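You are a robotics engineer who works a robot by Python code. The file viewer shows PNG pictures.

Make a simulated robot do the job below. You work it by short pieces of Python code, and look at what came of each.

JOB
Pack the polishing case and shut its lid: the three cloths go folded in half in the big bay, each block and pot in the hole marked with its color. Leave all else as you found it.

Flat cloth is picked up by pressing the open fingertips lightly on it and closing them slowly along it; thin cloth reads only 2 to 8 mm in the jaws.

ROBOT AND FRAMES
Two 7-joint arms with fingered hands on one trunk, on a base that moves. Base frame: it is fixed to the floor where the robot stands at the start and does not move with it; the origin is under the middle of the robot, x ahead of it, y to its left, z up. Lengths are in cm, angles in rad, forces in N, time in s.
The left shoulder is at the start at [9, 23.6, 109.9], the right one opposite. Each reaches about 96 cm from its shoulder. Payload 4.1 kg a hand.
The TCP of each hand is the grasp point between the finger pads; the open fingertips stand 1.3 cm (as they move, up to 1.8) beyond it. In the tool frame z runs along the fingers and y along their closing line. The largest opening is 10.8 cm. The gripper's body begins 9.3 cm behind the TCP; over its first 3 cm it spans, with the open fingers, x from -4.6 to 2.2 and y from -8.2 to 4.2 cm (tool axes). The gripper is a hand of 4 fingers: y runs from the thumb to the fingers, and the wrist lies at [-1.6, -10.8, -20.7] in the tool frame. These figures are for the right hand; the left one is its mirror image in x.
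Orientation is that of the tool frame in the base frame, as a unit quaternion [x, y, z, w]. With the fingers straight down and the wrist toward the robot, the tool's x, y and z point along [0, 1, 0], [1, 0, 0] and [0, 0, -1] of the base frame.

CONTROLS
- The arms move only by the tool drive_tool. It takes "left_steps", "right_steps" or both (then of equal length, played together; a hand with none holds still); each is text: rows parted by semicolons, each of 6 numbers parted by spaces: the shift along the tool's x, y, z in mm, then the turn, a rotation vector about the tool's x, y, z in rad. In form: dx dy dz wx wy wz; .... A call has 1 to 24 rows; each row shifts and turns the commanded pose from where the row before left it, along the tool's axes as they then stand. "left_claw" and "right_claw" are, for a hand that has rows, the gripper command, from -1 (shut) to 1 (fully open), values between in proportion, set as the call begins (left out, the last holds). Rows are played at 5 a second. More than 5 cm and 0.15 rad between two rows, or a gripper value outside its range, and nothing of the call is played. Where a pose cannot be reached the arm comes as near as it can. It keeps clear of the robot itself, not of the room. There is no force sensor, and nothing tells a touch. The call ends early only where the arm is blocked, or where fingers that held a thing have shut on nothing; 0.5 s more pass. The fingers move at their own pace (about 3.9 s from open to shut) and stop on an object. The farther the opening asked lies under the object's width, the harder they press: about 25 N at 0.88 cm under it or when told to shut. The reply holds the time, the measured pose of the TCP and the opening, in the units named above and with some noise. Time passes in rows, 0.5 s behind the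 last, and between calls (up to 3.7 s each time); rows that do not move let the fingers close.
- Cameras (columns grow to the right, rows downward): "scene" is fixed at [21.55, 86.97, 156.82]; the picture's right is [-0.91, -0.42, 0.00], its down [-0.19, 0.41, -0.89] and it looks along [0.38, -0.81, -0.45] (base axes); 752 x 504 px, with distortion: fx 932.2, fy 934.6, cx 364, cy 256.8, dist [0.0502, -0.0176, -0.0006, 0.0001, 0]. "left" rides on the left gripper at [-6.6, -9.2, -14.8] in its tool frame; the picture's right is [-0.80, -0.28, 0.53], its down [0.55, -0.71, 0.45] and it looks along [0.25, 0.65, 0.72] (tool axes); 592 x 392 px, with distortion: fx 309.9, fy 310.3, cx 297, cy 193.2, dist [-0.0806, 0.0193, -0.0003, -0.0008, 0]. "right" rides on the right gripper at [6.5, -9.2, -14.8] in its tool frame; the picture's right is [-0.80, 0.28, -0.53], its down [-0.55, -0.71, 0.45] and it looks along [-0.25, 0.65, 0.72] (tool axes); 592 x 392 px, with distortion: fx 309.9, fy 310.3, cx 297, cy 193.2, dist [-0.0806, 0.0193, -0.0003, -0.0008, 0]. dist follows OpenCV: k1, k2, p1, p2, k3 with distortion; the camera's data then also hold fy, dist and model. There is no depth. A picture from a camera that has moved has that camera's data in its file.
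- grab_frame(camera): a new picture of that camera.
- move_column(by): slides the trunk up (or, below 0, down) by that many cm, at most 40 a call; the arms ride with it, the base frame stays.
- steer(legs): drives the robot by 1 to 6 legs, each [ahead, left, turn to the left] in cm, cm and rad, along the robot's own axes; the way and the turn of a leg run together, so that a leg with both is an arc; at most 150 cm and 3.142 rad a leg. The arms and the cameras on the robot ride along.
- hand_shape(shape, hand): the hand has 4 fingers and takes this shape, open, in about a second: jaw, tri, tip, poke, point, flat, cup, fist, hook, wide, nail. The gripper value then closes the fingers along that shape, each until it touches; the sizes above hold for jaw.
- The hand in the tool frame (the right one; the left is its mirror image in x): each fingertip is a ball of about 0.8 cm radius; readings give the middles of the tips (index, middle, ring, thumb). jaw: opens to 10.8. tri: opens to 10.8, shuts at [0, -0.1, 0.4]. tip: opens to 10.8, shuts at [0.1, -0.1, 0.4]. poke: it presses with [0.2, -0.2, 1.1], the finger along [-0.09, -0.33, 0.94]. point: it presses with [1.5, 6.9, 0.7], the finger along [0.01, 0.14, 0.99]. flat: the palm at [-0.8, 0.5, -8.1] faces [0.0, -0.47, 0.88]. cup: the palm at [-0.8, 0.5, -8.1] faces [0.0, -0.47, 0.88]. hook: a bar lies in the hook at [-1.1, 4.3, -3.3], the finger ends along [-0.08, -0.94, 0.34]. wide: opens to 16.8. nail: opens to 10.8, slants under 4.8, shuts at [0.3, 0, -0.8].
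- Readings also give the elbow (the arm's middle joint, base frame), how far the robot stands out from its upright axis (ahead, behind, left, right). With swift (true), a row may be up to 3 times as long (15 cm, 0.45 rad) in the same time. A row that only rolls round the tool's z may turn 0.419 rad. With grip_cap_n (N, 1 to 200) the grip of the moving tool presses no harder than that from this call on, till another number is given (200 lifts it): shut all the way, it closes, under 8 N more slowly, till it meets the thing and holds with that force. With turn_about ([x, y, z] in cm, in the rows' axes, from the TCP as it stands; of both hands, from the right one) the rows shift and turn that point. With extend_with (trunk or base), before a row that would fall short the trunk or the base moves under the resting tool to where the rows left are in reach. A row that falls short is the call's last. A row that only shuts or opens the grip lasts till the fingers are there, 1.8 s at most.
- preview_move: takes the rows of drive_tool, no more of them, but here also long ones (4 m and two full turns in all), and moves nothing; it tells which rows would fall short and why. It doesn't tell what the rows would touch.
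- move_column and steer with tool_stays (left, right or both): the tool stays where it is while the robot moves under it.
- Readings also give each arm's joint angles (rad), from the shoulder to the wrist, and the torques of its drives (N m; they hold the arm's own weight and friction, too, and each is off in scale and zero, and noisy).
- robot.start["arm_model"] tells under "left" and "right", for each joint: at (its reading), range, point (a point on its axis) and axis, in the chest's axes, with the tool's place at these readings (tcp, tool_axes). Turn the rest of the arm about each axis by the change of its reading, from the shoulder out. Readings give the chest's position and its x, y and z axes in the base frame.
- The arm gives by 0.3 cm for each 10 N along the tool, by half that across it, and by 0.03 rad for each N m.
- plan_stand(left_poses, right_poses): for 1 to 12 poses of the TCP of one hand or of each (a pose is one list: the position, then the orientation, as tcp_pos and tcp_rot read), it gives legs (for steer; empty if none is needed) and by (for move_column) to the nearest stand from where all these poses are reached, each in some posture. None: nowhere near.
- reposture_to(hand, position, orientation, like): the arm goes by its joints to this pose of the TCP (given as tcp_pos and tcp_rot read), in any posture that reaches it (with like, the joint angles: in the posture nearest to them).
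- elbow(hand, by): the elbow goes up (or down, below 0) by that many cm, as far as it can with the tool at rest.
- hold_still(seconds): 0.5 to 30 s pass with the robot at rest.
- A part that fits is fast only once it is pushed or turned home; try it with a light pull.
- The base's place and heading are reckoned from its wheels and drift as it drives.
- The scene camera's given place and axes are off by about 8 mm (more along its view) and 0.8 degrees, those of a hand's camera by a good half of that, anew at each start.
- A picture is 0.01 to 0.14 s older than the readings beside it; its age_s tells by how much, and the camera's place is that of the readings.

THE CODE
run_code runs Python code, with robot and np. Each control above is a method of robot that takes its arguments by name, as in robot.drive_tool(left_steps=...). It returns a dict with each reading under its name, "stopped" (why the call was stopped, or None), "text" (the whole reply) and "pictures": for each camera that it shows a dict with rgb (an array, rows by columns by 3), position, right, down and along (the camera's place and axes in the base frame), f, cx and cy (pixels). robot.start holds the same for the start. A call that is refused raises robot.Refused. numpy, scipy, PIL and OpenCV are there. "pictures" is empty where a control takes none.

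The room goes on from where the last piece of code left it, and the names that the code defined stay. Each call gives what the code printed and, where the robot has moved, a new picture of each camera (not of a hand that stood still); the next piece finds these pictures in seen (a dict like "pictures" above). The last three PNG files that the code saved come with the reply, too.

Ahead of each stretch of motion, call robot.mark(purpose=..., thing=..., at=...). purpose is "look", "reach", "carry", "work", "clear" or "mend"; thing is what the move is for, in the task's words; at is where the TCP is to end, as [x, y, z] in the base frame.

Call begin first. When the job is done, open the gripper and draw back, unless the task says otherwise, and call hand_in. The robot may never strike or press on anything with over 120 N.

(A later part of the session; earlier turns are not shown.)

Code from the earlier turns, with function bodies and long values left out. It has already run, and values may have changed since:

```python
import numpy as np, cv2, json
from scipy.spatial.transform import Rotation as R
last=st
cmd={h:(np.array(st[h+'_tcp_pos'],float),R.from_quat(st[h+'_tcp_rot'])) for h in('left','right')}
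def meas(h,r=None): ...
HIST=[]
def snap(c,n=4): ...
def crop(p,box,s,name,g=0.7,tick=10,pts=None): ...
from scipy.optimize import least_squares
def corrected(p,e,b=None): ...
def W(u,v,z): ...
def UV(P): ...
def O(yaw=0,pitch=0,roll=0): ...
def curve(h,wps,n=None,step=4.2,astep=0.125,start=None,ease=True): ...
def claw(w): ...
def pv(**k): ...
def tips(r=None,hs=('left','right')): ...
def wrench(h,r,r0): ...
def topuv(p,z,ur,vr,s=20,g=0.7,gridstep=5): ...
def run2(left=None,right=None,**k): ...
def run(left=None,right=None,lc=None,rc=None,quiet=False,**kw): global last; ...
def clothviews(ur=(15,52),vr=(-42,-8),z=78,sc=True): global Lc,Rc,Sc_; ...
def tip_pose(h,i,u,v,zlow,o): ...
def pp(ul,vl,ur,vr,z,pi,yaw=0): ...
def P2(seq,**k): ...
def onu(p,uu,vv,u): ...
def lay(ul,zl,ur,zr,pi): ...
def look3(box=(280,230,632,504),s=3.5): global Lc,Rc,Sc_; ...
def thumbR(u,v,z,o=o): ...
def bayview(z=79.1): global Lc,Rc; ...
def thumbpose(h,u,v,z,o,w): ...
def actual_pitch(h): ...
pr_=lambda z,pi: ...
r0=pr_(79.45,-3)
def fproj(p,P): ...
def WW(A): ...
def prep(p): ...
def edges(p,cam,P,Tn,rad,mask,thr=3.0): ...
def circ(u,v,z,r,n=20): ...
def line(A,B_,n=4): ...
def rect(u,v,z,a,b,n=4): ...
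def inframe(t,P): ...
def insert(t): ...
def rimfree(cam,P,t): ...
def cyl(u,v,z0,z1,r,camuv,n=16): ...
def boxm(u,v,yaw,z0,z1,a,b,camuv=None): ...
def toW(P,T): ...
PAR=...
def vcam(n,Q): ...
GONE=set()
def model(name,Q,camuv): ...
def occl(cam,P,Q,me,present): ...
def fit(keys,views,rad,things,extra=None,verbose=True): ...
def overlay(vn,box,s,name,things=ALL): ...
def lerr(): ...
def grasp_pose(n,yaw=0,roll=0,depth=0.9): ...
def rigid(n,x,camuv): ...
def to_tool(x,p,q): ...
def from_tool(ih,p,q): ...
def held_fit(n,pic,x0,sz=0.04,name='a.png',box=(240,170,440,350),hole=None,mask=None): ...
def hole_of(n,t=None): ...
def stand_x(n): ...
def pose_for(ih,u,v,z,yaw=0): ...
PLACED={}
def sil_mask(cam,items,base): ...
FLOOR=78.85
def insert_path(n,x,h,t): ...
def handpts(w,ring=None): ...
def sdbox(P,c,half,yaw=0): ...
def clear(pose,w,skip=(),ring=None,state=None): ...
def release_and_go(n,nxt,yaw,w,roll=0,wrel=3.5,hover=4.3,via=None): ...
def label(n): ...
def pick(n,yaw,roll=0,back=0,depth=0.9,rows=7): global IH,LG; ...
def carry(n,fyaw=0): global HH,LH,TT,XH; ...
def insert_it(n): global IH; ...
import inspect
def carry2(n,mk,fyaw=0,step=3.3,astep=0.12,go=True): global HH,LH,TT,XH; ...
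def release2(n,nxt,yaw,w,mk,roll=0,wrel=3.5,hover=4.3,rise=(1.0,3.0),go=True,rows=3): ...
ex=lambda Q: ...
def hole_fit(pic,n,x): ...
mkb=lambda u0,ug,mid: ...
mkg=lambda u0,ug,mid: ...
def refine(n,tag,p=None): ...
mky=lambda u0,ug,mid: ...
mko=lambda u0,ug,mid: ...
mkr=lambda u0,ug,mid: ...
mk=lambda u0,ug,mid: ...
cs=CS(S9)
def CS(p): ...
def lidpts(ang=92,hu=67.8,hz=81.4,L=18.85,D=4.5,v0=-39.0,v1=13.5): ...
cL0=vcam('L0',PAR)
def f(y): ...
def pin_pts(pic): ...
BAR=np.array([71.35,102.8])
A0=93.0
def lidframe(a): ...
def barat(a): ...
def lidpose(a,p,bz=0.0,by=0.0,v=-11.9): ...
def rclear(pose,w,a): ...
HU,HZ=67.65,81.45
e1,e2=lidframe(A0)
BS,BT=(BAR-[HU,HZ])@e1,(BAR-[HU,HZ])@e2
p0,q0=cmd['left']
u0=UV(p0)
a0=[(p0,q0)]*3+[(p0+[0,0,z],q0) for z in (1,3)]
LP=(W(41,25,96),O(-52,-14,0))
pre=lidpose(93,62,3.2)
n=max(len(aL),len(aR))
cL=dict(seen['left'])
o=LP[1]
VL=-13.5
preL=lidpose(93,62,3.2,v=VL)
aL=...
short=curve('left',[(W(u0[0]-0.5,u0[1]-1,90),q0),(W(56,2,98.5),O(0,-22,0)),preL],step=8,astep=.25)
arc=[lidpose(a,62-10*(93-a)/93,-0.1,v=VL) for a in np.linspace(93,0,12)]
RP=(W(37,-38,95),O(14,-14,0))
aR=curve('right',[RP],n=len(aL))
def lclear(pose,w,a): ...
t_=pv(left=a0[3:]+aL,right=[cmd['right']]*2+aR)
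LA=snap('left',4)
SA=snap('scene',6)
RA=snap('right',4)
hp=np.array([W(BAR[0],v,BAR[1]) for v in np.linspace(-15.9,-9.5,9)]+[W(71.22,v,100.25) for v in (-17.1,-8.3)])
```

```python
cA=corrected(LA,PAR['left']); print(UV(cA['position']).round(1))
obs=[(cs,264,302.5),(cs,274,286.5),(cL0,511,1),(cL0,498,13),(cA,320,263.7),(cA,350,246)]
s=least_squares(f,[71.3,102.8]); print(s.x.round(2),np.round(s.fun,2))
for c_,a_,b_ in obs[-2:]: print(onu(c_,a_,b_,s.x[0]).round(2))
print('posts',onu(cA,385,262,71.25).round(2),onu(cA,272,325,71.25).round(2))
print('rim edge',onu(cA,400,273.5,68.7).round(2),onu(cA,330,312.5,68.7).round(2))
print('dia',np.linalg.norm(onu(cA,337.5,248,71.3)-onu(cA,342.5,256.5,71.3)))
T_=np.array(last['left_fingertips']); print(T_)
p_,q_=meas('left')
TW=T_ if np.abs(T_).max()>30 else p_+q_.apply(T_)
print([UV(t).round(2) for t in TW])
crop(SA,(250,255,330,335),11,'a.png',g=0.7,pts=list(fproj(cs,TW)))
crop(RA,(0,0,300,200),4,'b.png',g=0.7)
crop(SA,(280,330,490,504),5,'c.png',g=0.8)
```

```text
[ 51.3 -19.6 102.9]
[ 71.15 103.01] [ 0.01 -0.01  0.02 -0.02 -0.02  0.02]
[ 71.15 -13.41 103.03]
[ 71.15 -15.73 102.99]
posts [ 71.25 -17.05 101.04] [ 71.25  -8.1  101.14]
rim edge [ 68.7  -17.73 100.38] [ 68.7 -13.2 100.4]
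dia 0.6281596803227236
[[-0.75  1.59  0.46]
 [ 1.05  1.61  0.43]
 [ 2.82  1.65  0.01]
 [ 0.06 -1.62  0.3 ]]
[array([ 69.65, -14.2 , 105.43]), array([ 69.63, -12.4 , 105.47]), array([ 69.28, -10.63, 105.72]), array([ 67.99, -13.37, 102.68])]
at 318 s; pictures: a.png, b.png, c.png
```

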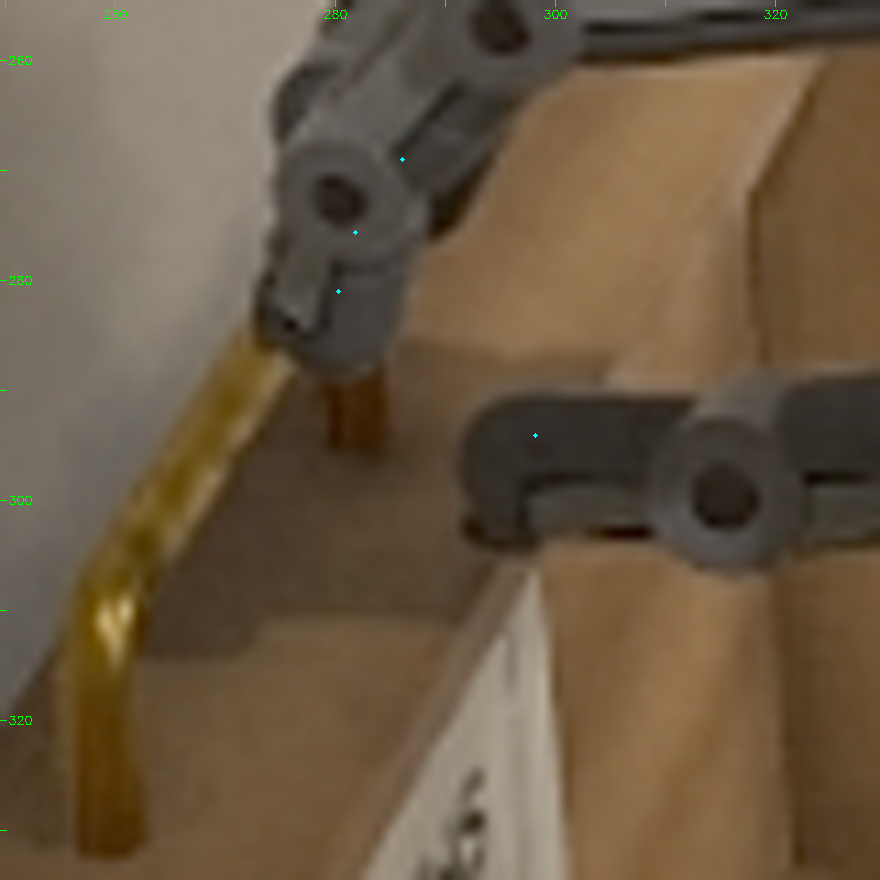

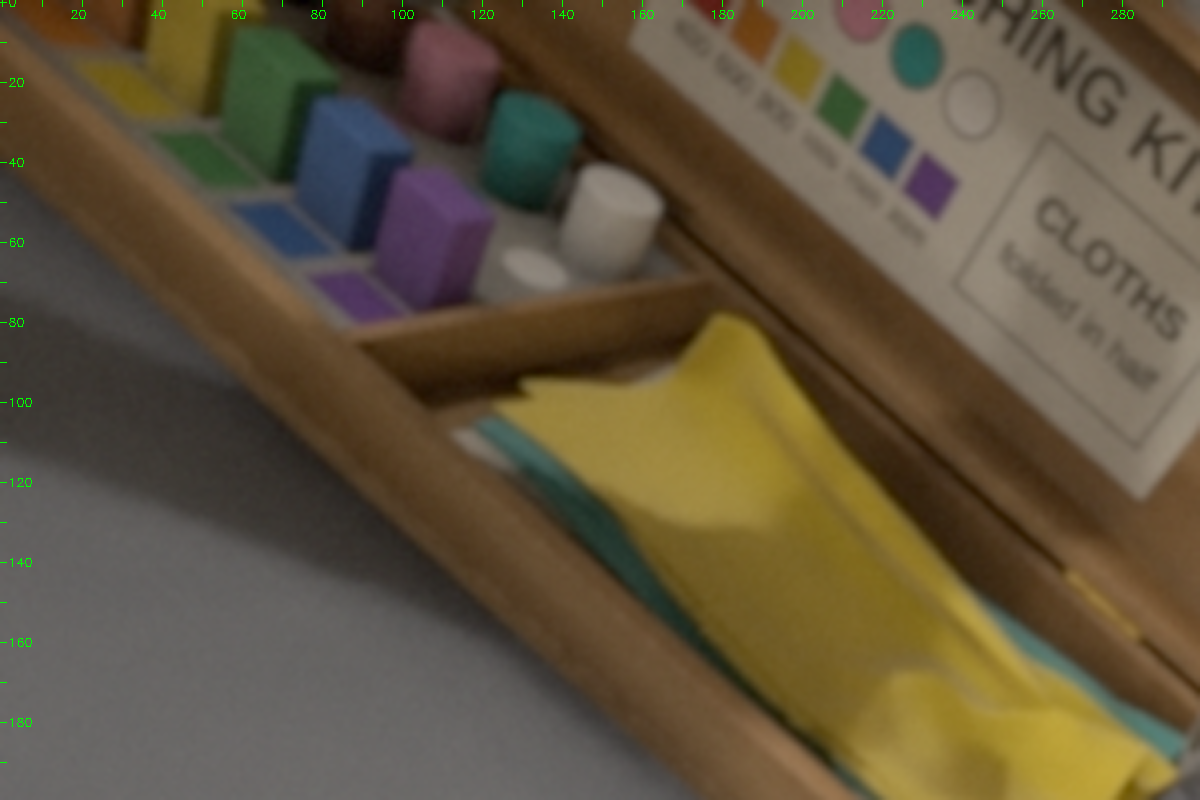

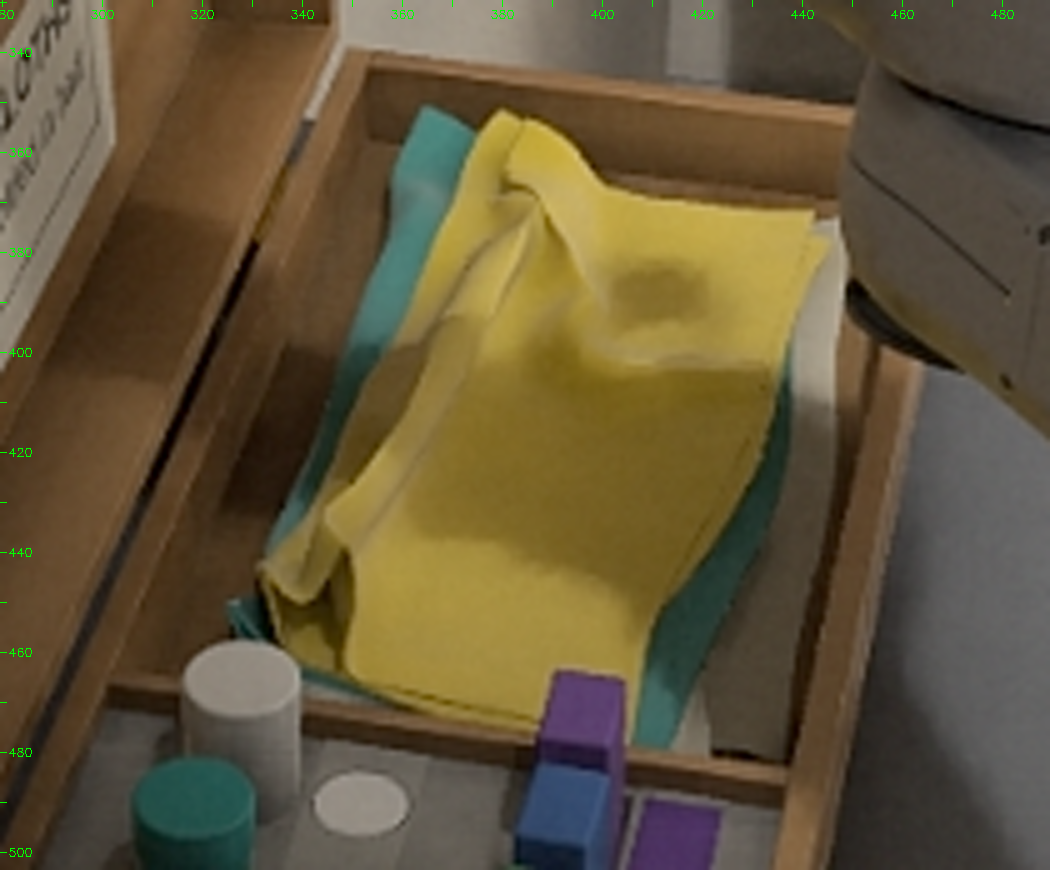

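```python
BAR=np.array([71.2,103.0]); e1,e2=lidframe(A0); BS,BT=(BAR-[HU,HZ])@e1,(BAR-[HU,HZ])@e2; print(BS,BT,barat(0))
VL=-13.55
e=lerr(); g1=lidpose(93,61,1.5,0.05,v=VL); g=lidpose(93,60.5,0.05,0.05,v=VL)
print(lclear(g,1.7,93))
a=[(g1[0]-e,g1[1]),(lidpose(93,60.5,0.5,0.05,v=VL)[0]-e,g[1]),(g[0]-e,g[1])]
rf=last; r=run(a); print('force',wrench('left',r,rf))
r=run([a[-1]]*4,lc=-1,grip_cap_n=20); tips(hs=['left'])
LB2=snap('left',4); SB2=snap('scene',6)
crop(LB2,(220,150,400,310),5,'a.png',g=0.7); crop(SB2,(235,255,335,345),9,'b.png',g=0.7)
```

```text
21.706259118623514 2.4172949913432946 [45.94374088 83.86729499]
{'wall': 0.16, 'lid': 0.35, 'case': 16.49, 'table': 19.77}
left pos [ 72.39   2.69 102.94] err [-0.02  0.07 -0.09] aerr [ 0.   0.  -0.1] w 1.77 elbow [22.0, 19.1, 103.9] q [1.286, 0.024, -1.169, 0.707, -0.641, -0.935, 1.864]
t 319.4 stopped None chest [-17.47, -4.02, 114.82]
force [-1.68  0.71  0.68 -0.05 -0.23 -0.22]
left pos [ 72.52   2.75 102.64] err [ 0.11  0.13 -0.39] aerr [ 0.   0.  -0.1] w 0.0 elbow [21.9, 19.2, 103.8] q [1.285, 0.024, -1.171, 0.707, -0.644, -0.935, 1.869]
t 321.5 stopped None chest [-17.29, -3.99, 114.81]
left w 0.0 tips [[-0.79, 0.53, 0.32], [1.04, 0.31, 0.32], [2.82, 0.79, -0.09], [-0.18, -0.44, 0.22]] low z [102.14 101.95 102.57 101.35] tau [37.35, 5.73, 8.9, 5.38, -2.71, -0.76, 0.25]
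at 321 s; pictures: scene, left, a.png, b.png
```

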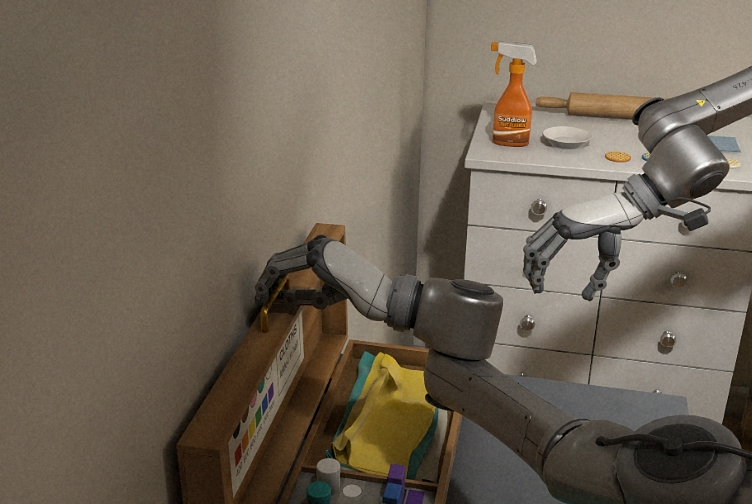

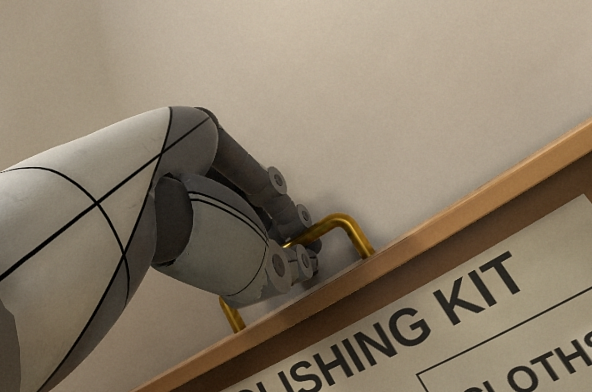

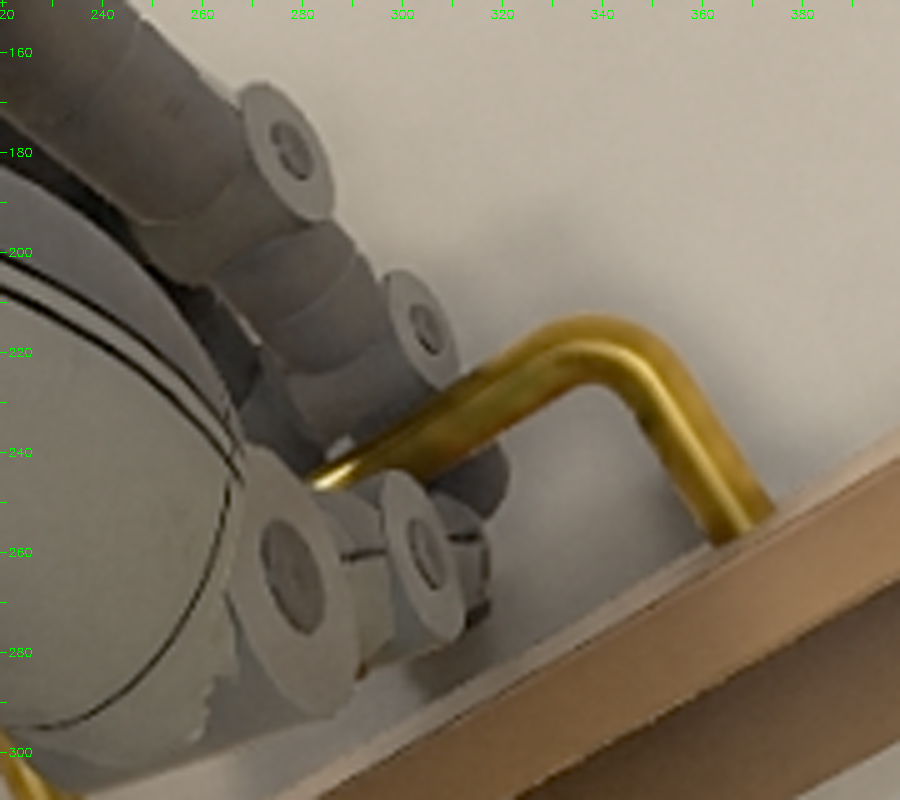

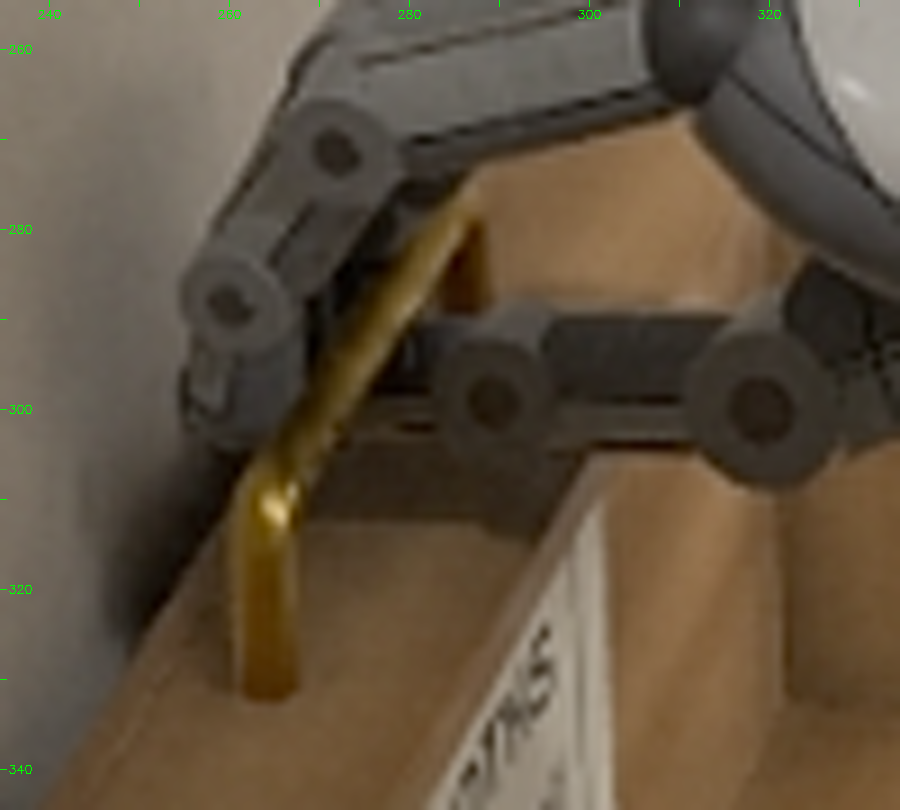

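```python
cB=corrected(LB2,PAR['left'])
obs=[(cs,269,302.5),(cs,279,286.5),(cB,300,240.5),(cB,322,227)]
s=least_squares(f,[71,103]); bnow=s.x; print('bar',bnow.round(2),np.round(s.fun,2))
p_,q_=meas('left'); bt=q_.inv().apply(W(bnow[0],VL,bnow[1])-p_); print('bar in tool',bt.round(2))
BZ,BY=min(bt[2]-0.12,-0.8),bt[1]
pit=lambda a:60.5-8.5*(93-a)/93
robot.mark(purpose='work',thing='lid',at=lidpose(0,52,BZ,BY,v=VL)[0].round(1).tolist())
arc=[lidpose(a,pit(a),BZ,BY,v=VL) for a in (90,86,80,73,66,59,53,50)]
print(pv(left=arc),[UV(a[0]).round(1) for a in arc[:2]])
r=run(arc); tips(hs=['left']); print('force',wrench('left',r,rf))
LC=snap('left',4); SC=snap('scene',4)
crop(LC,(200,130,440,330),4,'a.png',g=0.7)
```

```text
bar [ 70.55 103.05] [ 0.   -0.   -0.01  0.01]
bar in tool [-0.04 -0.02 -0.86]
every row is in reach [array([ 70.9, -13.5, 102.7]), array([ 69.4, -13.6, 102.8])]
left pos [58.02 -0.5  98.85] err [ 0.05  0.12 -0.26] aerr [0.4 0.  0.1] w 0.0 elbow [18.2, 24.7, 96.2] q [1.044, 0.126, -1.18, 1.372, -0.634, -1.349, 1.566]
t 323.6 stopped None chest [-17.34, -4.02, 114.81]
left w 0.0 tips [[-0.81, 0.61, 0.4], [1.05, 0.32, 0.18], [2.82, 0.79, -0.09], [-0.18, -0.14, 0.21]] low z [98.33 98.22 98.78 97.82] tau [26.71, -0.56, 10.31, 6.83, -2.84, -0.28, 0.05]
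force [ 9.18 -0.16 -3.16 -0.04  0.64 -0.27]
at 324 s; pictures: scene, left, a.png
```

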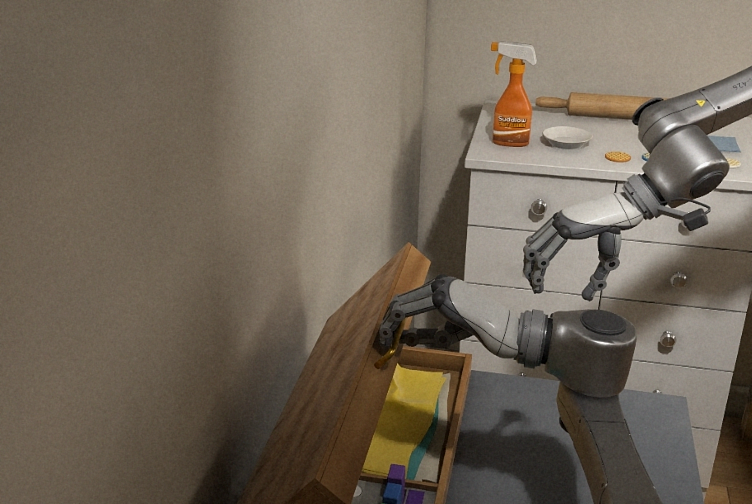

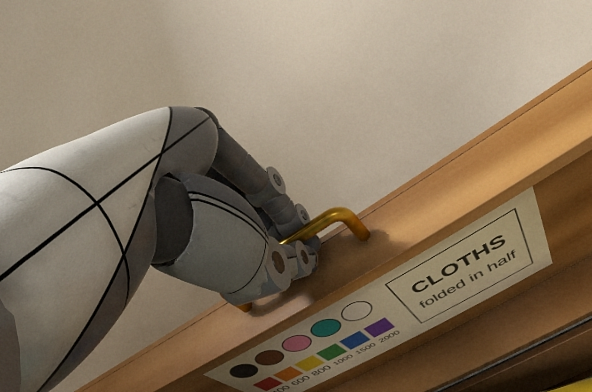

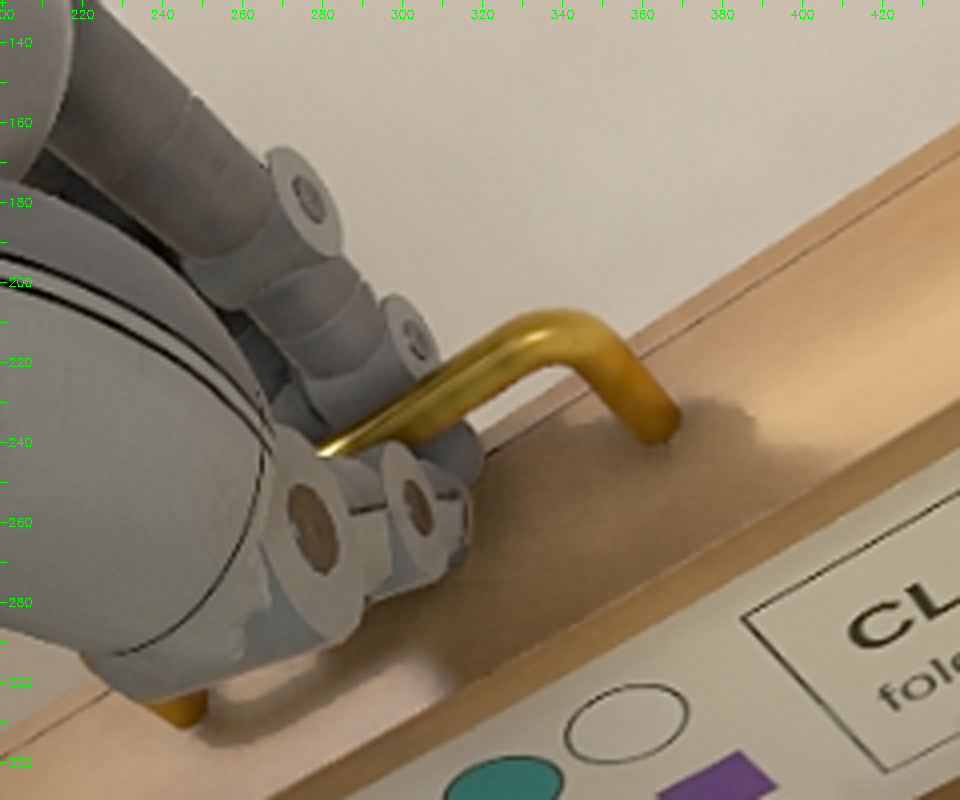

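```python
BZ=-1.15; BY=0.08
arc=[lidpose(a,pit(a),BZ,BY,v=VL) for a in (47,41,35,29,23,18,14,12)]
t_=pv(left=arc); print(t_); assert t_.startswith('every')
r=run(arc); tips(hs=['left']); print('force',wrench('left',r,rf),'elbow',UV(np.array(r['left_elbow'])).round(1))
LC=snap('left',4); SC=snap('scene',4); RC=snap('right',4)
crop(RC,(0,0,330,300),3,'a.png',g=0.7); crop(SC,(300,300,752,504),2,'b.png',g=0.8)
```

```text
every row is in reach
left pos [49.61 -2.42 87.39] err [-0.    0.12 -0.18] aerr [ 0.2  0.1 -0.1] w 0.0 elbow [13.2, 24.7, 89.4] q [0.843, 0.106, -1.323, 1.447, -0.759, -1.456, 1.644]
t 325.7 stopped None chest [-17.46, -4.02, 114.74]
left w 0.0 tips [[-0.77, 0.68, 0.32], [1.05, 0.32, 0.18], [2.82, 0.79, -0.09], [-0.28, -0.15, 0.05]] low z [86.94 86.74 87.29 86.44] tau [20.67, -3.02, 8.61, 7.43, -2.0, -0.22, 0.03]
force [15.57 -0.09 -0.72 -0.01  0.2  -0.4 ] elbow [18.4 21.1 89.4]
at 326 s; pictures: scene, left, a.png, b.png
```

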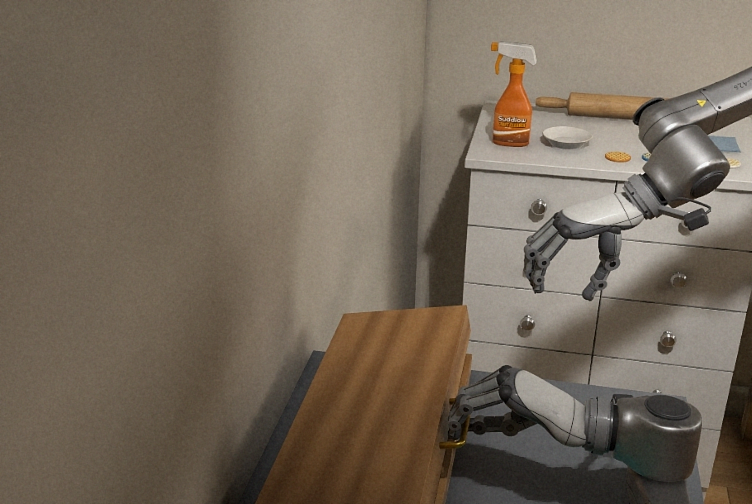

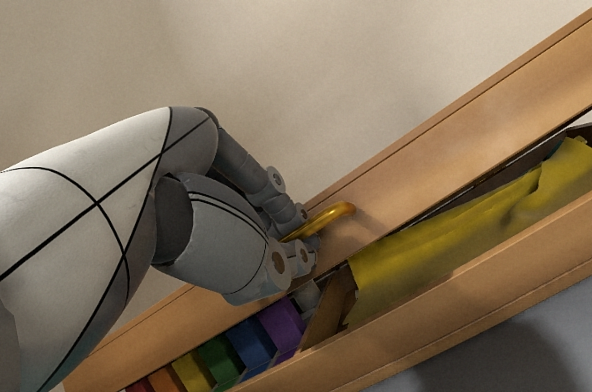

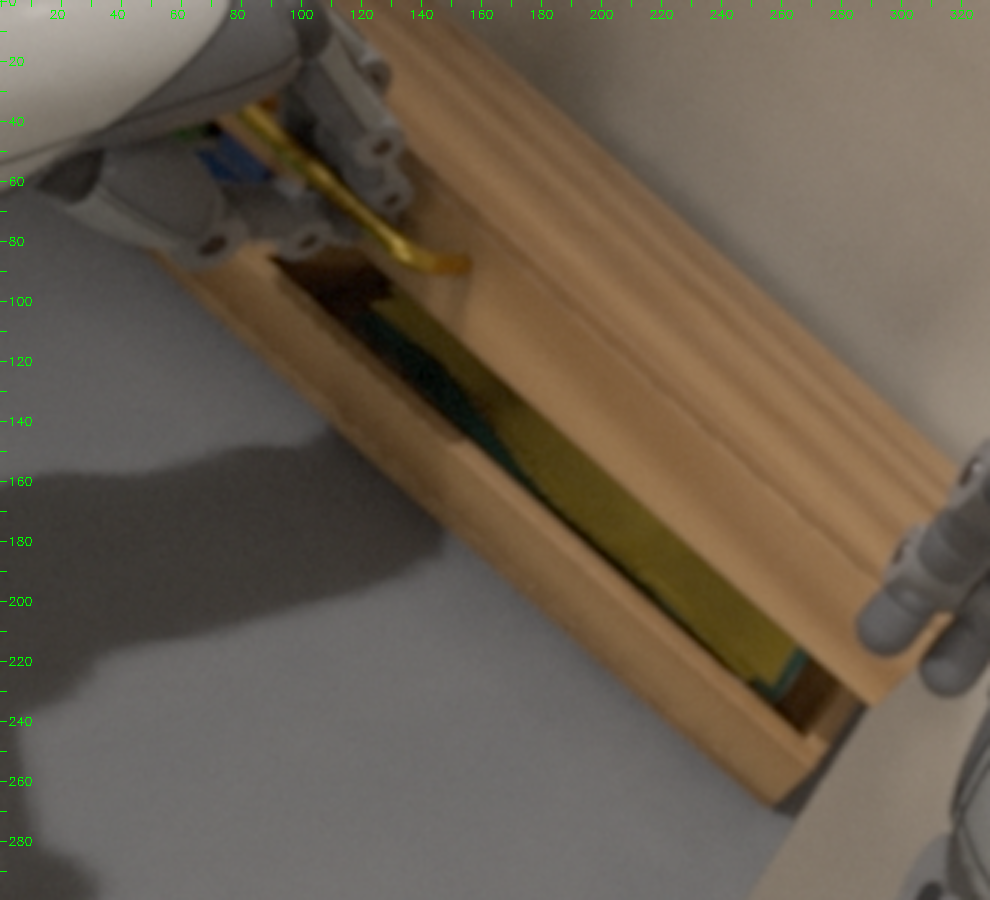

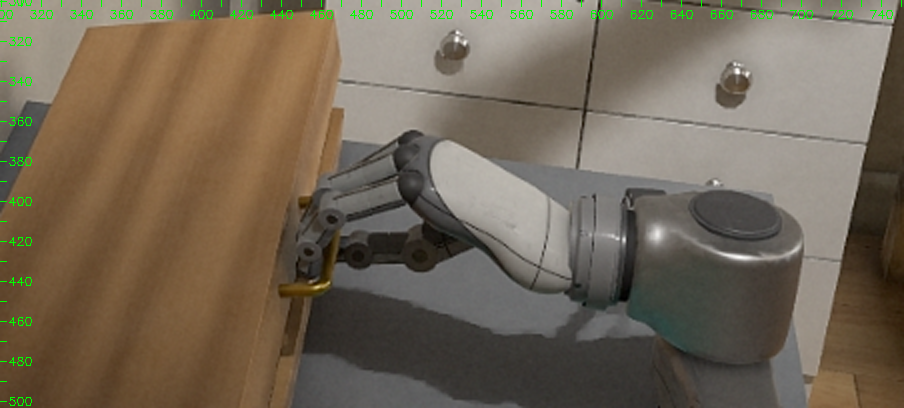

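```python
AM=robot.start['arm_model']['left']
def fkL(r,q=None):
    q=np.array(r['left_joint angles'] if q is None else q); P=np.array(AM['point'],float); A=np.array(AM['axis'],float); t=np.array(AM['tcp'],float)
    for i in range(7):
        Rr=R.from_rotvec(A[i]/np.linalg.norm(A[i])*(q[i]-AM['at'][i]))
        P[i+1:]=P[i]+Rr.apply(P[i+1:]-P[i]) if i<6 else P[i+1:]
        if i<6: A[i+1:]=Rr.apply(A[i+1:])
        t=P[i]+Rr.apply(t-P[i])
    M=np.array(r['chest axes']).reshape(3,3); c=np.array(r['chest position'])
    return c+P@M,A@M,c+t@M
P,A_,t=fkL(last); print(t.round(1),last['left_tcp_pos']); print([UV(p).round(1) for p in P[3:]]); print(A_[4:].round(2))
rA=[h for h in HIST if abs(h['clock']-318.4)<0.2][0]; P2,A2,_=fkL(rA); ax=A2[5]*np.sign(A2[5][2]); print(ax)
pts=[P2[5]+ax*k for k in range(-10,8,2)]+[P2[4]+(P2[5]-P2[4])*k for k in np.linspace(0,1,6)]+[P2[3]]
crop(SA,(400,240,752,504),3,'a.png',g=0.7,pts=list(fproj(cs,np.array(pts))))
```

```text
[49.3 -2.5 87.7] [49.61, -2.42, 87.39]
[array([18.4, 21. , 89.5]), array([21.9, 10.9, 86.6]), array([ 24.4, -11.8,  91.4]), array([ 29.9, -11.8,  91.5])]
[[-0.33  0.94  0.07]
 [-0.01  0.07 -1.  ]
 [-0.97 -0.22 -0.  ]]
[-0.10407333 -0.24088337  0.9649123 ]
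at 326 s; pictures: a.png
```

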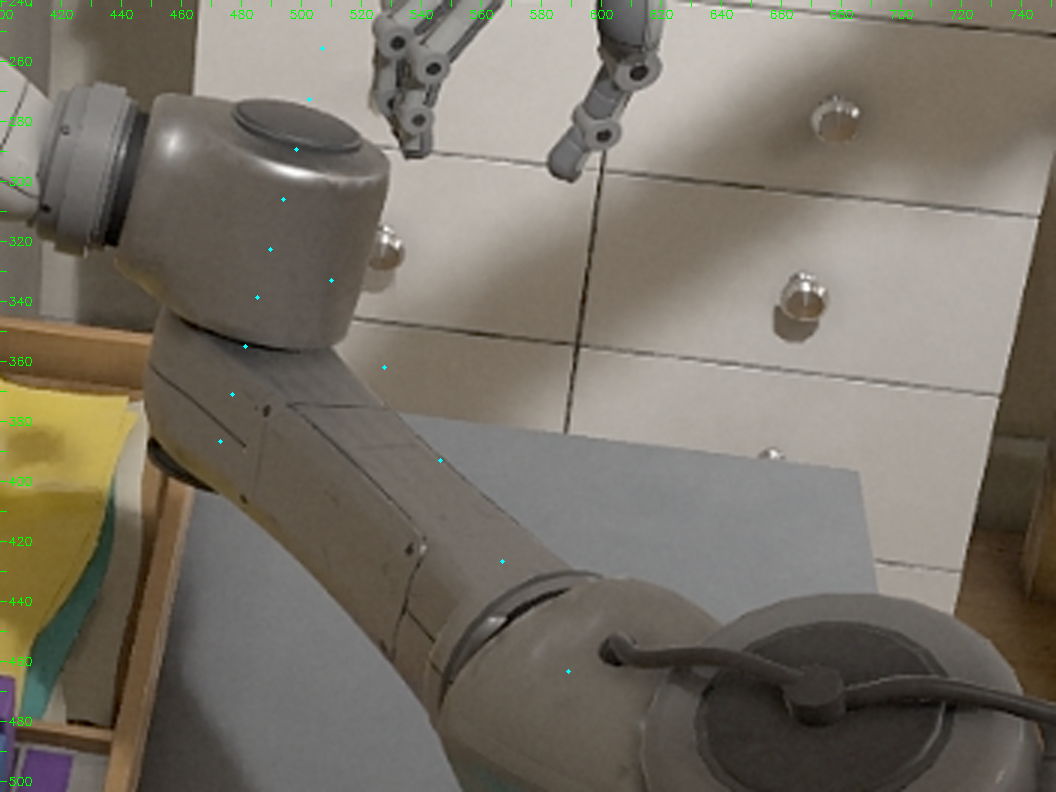

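```python
arc=[lidpose(a,p,BZ,BY,v=VL) for a,p in ((11,51.3),(8.5,48.7),(6,46.3),(3.8,44.4),(2,42.9),(0.7,41.9),(0,41.5))]
print([round(float((p_+q_.apply([1.6,-10.8,-20.7]))[2]),1) for p_,q_ in arc])
t_=pv(left=arc); print(t_); assert t_.startswith('every')
r0=last; r=run(arc); tips(hs=['left']); print('force',wrench('left',r,rf),wrench('left',r,r0),'elbow',UV(np.array(r['left_elbow'])).round(1))
P,A_,t=fkL(last); print([UV(p).round(1) for p in P[3:]],A_[5].round(2))
LD=snap('left',4); SD=snap('scene',4); RD=snap('right',4)
crop(RD,(0,0,330,300),3,'a.png',g=0.7); crop(SD,(300,300,752,504),2,'b.png',g=0.8); crop(LD,(200,100,592,392),3,'c.png',g=0.8)
```

```text
[91.7, 91.8, 91.8, 91.7, 91.5, 91.4, 91.3]
every row is in reach
left pos [48.47 -2.7  82.87] err [-0.02  0.09 -0.08] aerr [-0. -0. -0.] w 0.0 elbow [11.9, 24.1, 88.2] q [0.794, 0.086, -1.29, 1.466, -0.606, -1.443, 1.576]
t 327.6 stopped None chest [-17.51, -4.01, 114.81]
left w 0.0 tips [[-0.83, 0.8, 0.38], [1.05, 0.32, 0.18], [2.82, 0.79, -0.09], [-0.31, -0.01, 0.09]] low z [82.32 82.15 82.66 82.  ] tau [20.1, -3.61, 7.49, 7.41, -2.03, 0.13, 0.16]
Traceback (most recent call last):
  File "code125", line 4, in <module>
    r0=last; r=run(arc); tips(hs=['left']); print('force',wrench('left',r,rf),wrench('left',r,r0),'elbow',UV(np.array(r['left_elbow'])).round(1))
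                                                          ~~~~~~^^^^^^^^^^^^^
  File "code22", line 7, in wrench
    J=jac(h,r); dt=np.array(r[h+'_joint torques'])-np.array(r0[h+'_joint torques'])
  File "code22", line 4, in jac
    pp,M,pts,ax=fk(h,r[h+'_joint angles'])
                ~~^^^^^^^^^^^^^^^^^^^^^^^^
  File "code10", line 4, in fk
    m=AM[h]; Rr=np.eye(3); t=np.zeros(3); pts=[]; axs=[]
      ~~^^^
KeyError: 'left'
at 328 s; pictures: scene, left
```

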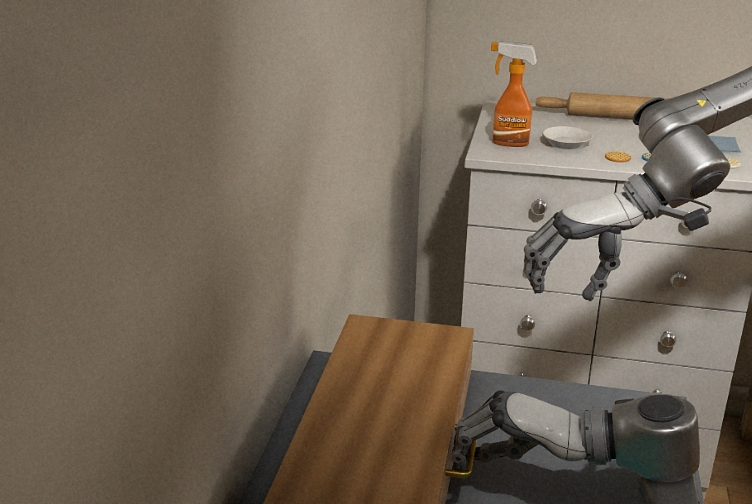

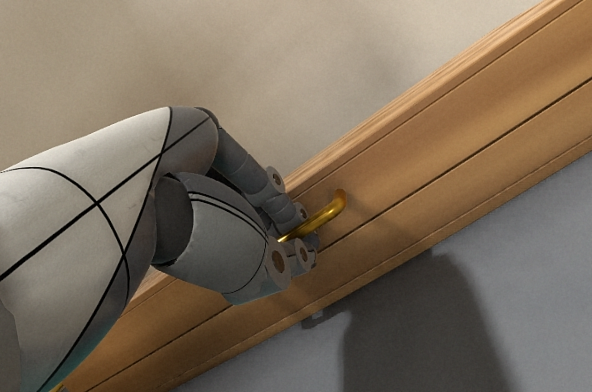

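```python
AML=AM; AM=robot.start['arm_model']
src_fix=inspect.getsource(fkL).replace("AM[","AML["); exec(src_fix)
print('force',wrench('left',last,rf),wrench('left',last,r0),'elbow',UV(np.array(last['left_elbow'])).round(1))
P,A_,t=fkL(last); print([UV(p).round(1) for p in P[3:]],A_[5].round(2))
LD=snap('left',4); SD=snap('scene',4); RD=snap('right',4)
cD=corrected(LD,PAR['left']); print(UV(cD['position']).round(1))
g_=LD['rgb'].astype(float).mean(2)
for col in (120,150,350,400,450,500,560):
    y0=int(round(251-(col-319)*0.622)) if col>300 else int(round(392-(col-86)*0.605))
    seg_=g_[y0-7:y0+8,col]; bg=np.linspace(seg_[:2].mean(),seg_[-2:].mean(),15); k=np.argmin(seg_/bg)
    wpx=(1-seg_/bg)[max(k-3,0):k+4].sum()
    a_=onu(cD,col,y0-7+k-0.5,48.8); b_=onu(cD,col,y0-7+k+0.5,48.8)
    print(col,'seam px',wpx.round(2),'at',a_.round(2),'cm',(wpx*abs(a_[2]-b_[2])).round(3))
crop(RD,(0,0,330,300),3,'a.png',g=0.7); crop(LD,(300,100,500,300),5,'c.png',g=0.8)
```

```text
force [16.24  0.84  0.43  0.1   1.17 -0.28] [0.66 1.34 2.17 0.11 0.52 0.01] elbow [17.  20.8 88.2]
[array([17. , 20.7, 88.2]), array([20.5, 10.5, 85.6]), array([ 24.5, -11.8,  91.4]), array([ 29.9, -11.8,  90.3])] [-0.19 -0.04 -0.98]
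[ 30.1 -19.7  87.7]
120 seam px 0.73 at [48.8   6.75 81.54] cm 0.055
150 seam px 1.21 at [48.8   2.78 81.56] cm 0.087
350 seam px 1.38 at [ 48.8  -16.28  81.56] cm 0.077
400 seam px 1.36 at [ 48.8  -19.91  81.55] cm 0.073
450 seam px 1.74 at [ 48.8  -23.34  81.56] cm 0.089
500 seam px 1.79 at [ 48.8  -26.59  81.56] cm 0.089
560 seam px 1.88 at [ 48.8  -30.32  81.57] cm 0.091
at 328 s; pictures: a.png, c.png
```

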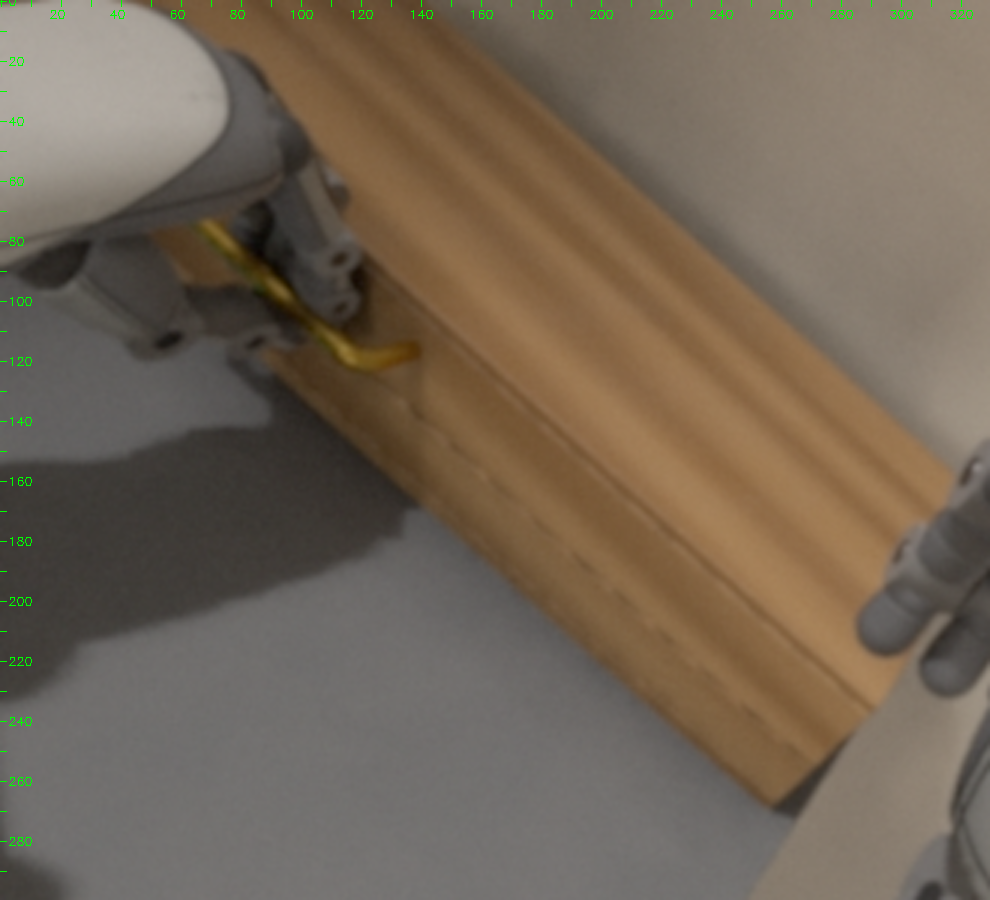

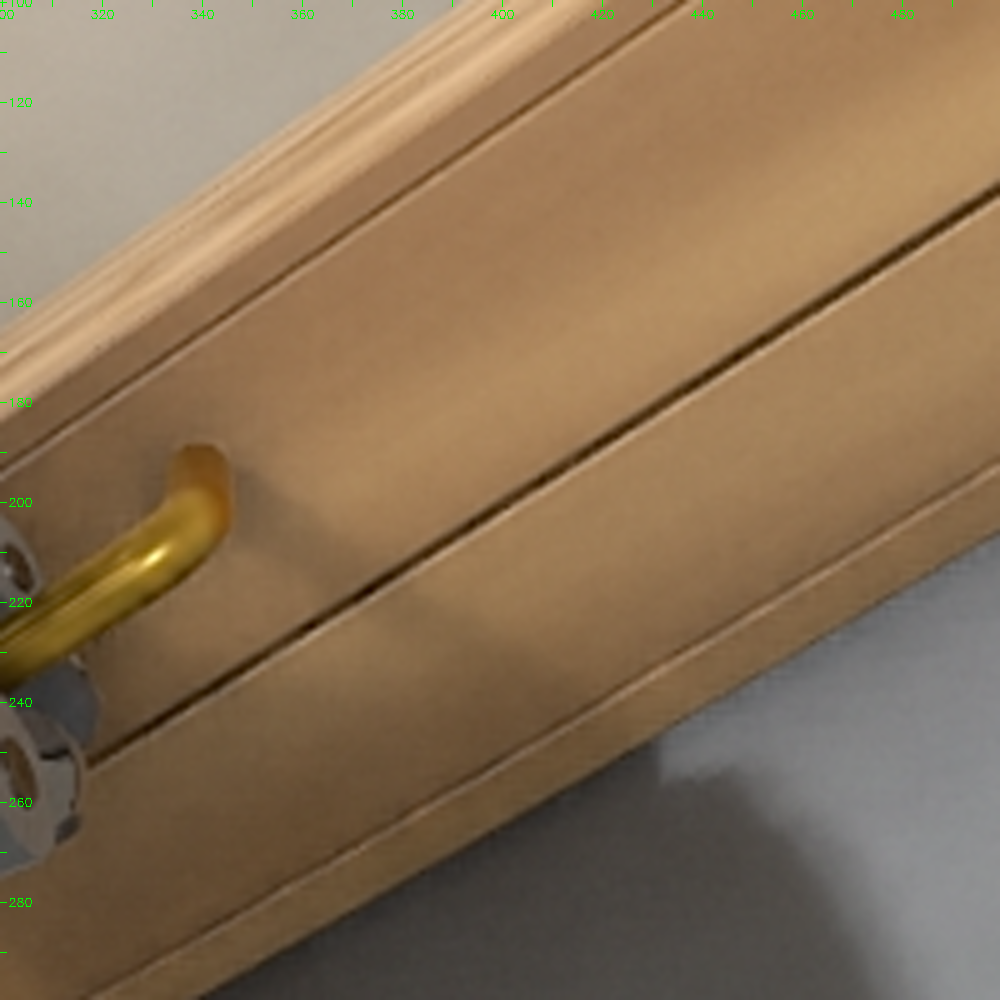

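```python
def seam(pic):
    cD=corrected(pic,PAR['left']); g_=pic['rgb'].astype(float).mean(2); out=[]
    for v in (6,3,-17,-20,-23,-26,-30):
        c,y=fproj(cD,W(48.8,v,81.5)[None])[0]; col=int(round(c)); y0=int(round(y))
        if not(0<=col<592 and 8<y0<383): continue
        seg_=g_[y0-7:y0+8,col]; bg=np.linspace(seg_[:2].mean(),seg_[-2:].mean(),15); k=np.argmin(seg_/bg)
        wpx=(1-seg_/bg)[max(k-3,0):k+4].sum(); a_=onu(cD,col,y0-7+k-0.5,48.8); b_=onu(cD,col,y0-7+k+0.5,48.8)
        out.append((v,round(float(wpx*abs(a_[2]-b_[2])),3),round(float(a_[2]),2)))
    return out
print(seam(LD))
r0=last; r=run([lidpose(-0.5,41,BZ,BY,v=VL),lidpose(-1.05,40.5,BZ,BY,v=VL)]); tips(hs=['left']); print('force',wrench('left',r,r0))
LE=snap('left',4); print(seam(LE)); crop(LE,(300,100,500,300),5,'c.png',g=0.8)
```

```text
[(6, 0.059, 81.5), (3, 0.069, 81.53), (-17, 0.088, 81.6), (-20, 0.069, 81.59), (-23, 0.085, 81.57), (-26, 0.09, 81.55), (-30, 0.095, 81.58)]
left pos [48.45 -2.7  82.66] err [0.01 0.11 0.12] aerr [ 0.1 -0.1 -0.1] w 0.0 elbow [11.9, 24.0, 88.1] q [0.792, 0.082, -1.283, 1.466, -0.593, -1.443, 1.566]
t 328.5 stopped None chest [-17.52, -4.0, 114.82]
left w 0.0 tips [[-0.85, 0.82, 0.44], [1.05, 0.32, 0.18], [2.82, 0.79, -0.09], [-0.31, -0.01, 0.09]] low z [82.06 81.93 82.45 81.78] tau [17.61, -4.51, 5.86, 7.04, -1.01, 0.12, 0.06]
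force [ 2.68  0.65  3.41 -0.09 -0.19 -0.15]
[(6, 0.055, 81.55), (3, 0.044, 81.49), (-17, 0.043, 81.52), (-20, 0.07, 81.54), (-23, 0.069, 81.57), (-26, 0.064, 81.53), (-30, 0.068, 81.55)]
at 328 s; pictures: scene, c.png
```

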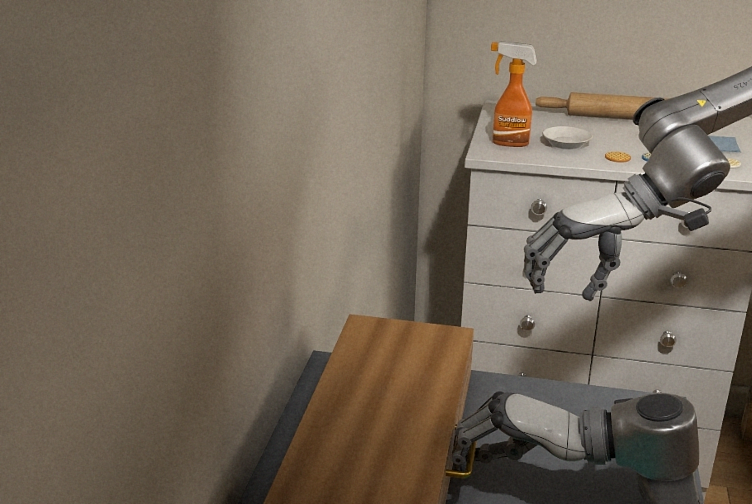

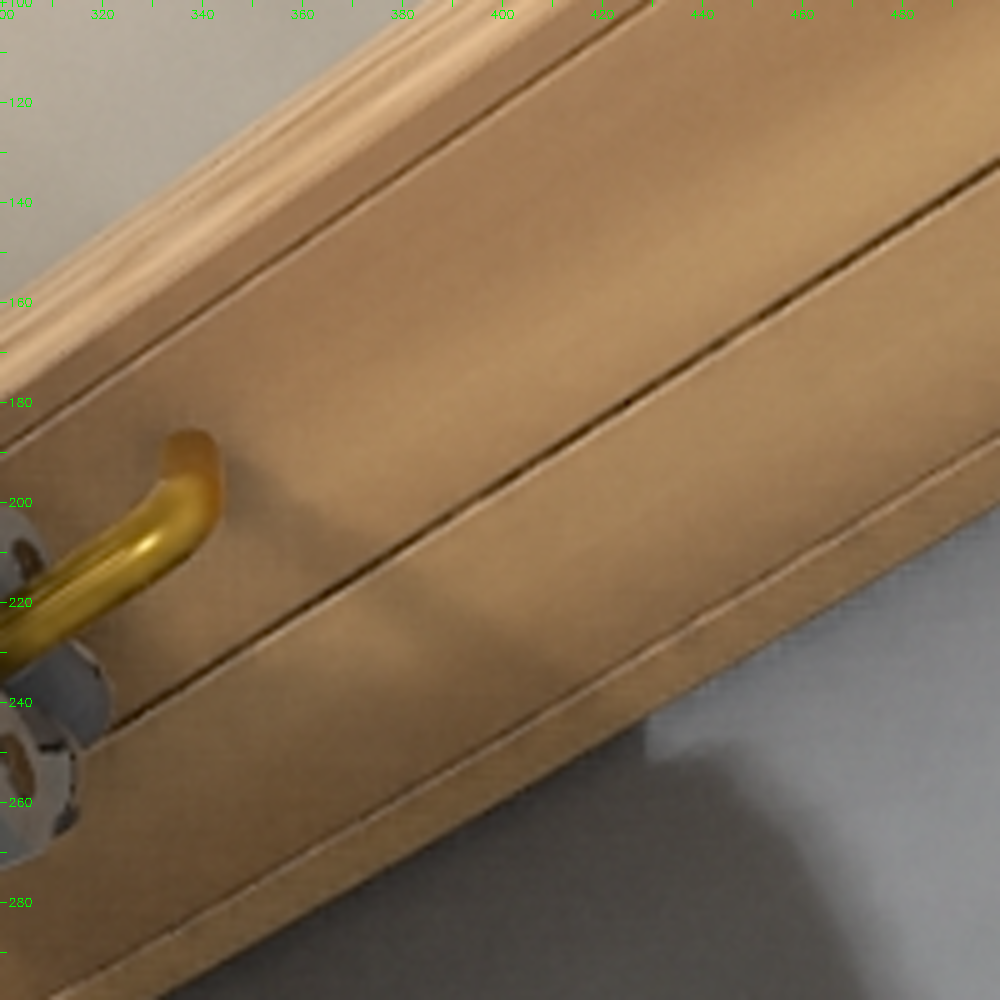

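```python
END=(W(35,-7,94),O(0,-27,0))
robot.mark(purpose='clear',thing='lid handle',at=END[0].round(1).tolist())
a=[lidpose(-0.4,41.5,bz,by,v=VL) for bz,by in((-1.15,0.1),(-1.0,0.15),(-0.75,0.2),(-0.5,0.22),(0.1,0.22),(1.0,0.2),(2.4,0.1))]
b=curve('left',[(W(41,-12.5,89),O(0,-37,0)),END],start=a[-1],step=3.2,astep=.1)
t_=pv(left=a+b); print(t_,len(b)); assert t_.startswith('every')
run(a,lc=claw(1.6),quiet=True)
r=run(b,lc=claw(7.0)); tips(hs=['left'])
LF=snap('left',4); SF=snap('scene',4); RF=snap('right',4); print(seam(LF))
crop(LF,(0,0,592,392),2,'a.png',g=0.8); crop(RF,(0,0,330,300),3,'b.png',g=0.7); crop(SF,(220,290,560,504),3,'c.png',g=0.8)
```

```text
every row is in reach 6
left pos [35.57  1.04 94.01] err [-0.11  0.05  0.01] aerr [ 0.   0.1 -0.1] w 7.0 elbow [11.3, 25.0, 87.6] q [0.761, 0.103, -1.122, 2.103, -0.386, -1.955, 1.159]
t 332.0 stopped None chest [-17.56, -4.0, 114.76]
left w 7.0 tips [[-0.91, 4.13, 0.53], [0.94, 4.17, 0.37], [2.78, 4.21, 0.03], [0.48, -4.13, 0.33]] low z [94.61 94.77 95.09 91.05] tau [18.03, -2.58, 6.84, 5.63, -1.64, 0.23, 0.01]
[(6, 0.241, 81.64), (3, -0.014, 81.68), (-17, -0.115, 81.63), (-20, 0.057, 81.68), (-23, 0.036, 81.65), (-26, 0.039, 81.6), (-30, 0.024, 81.62)]
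at 332 s; pictures: scene, left, a.png, b.png, c.png
```

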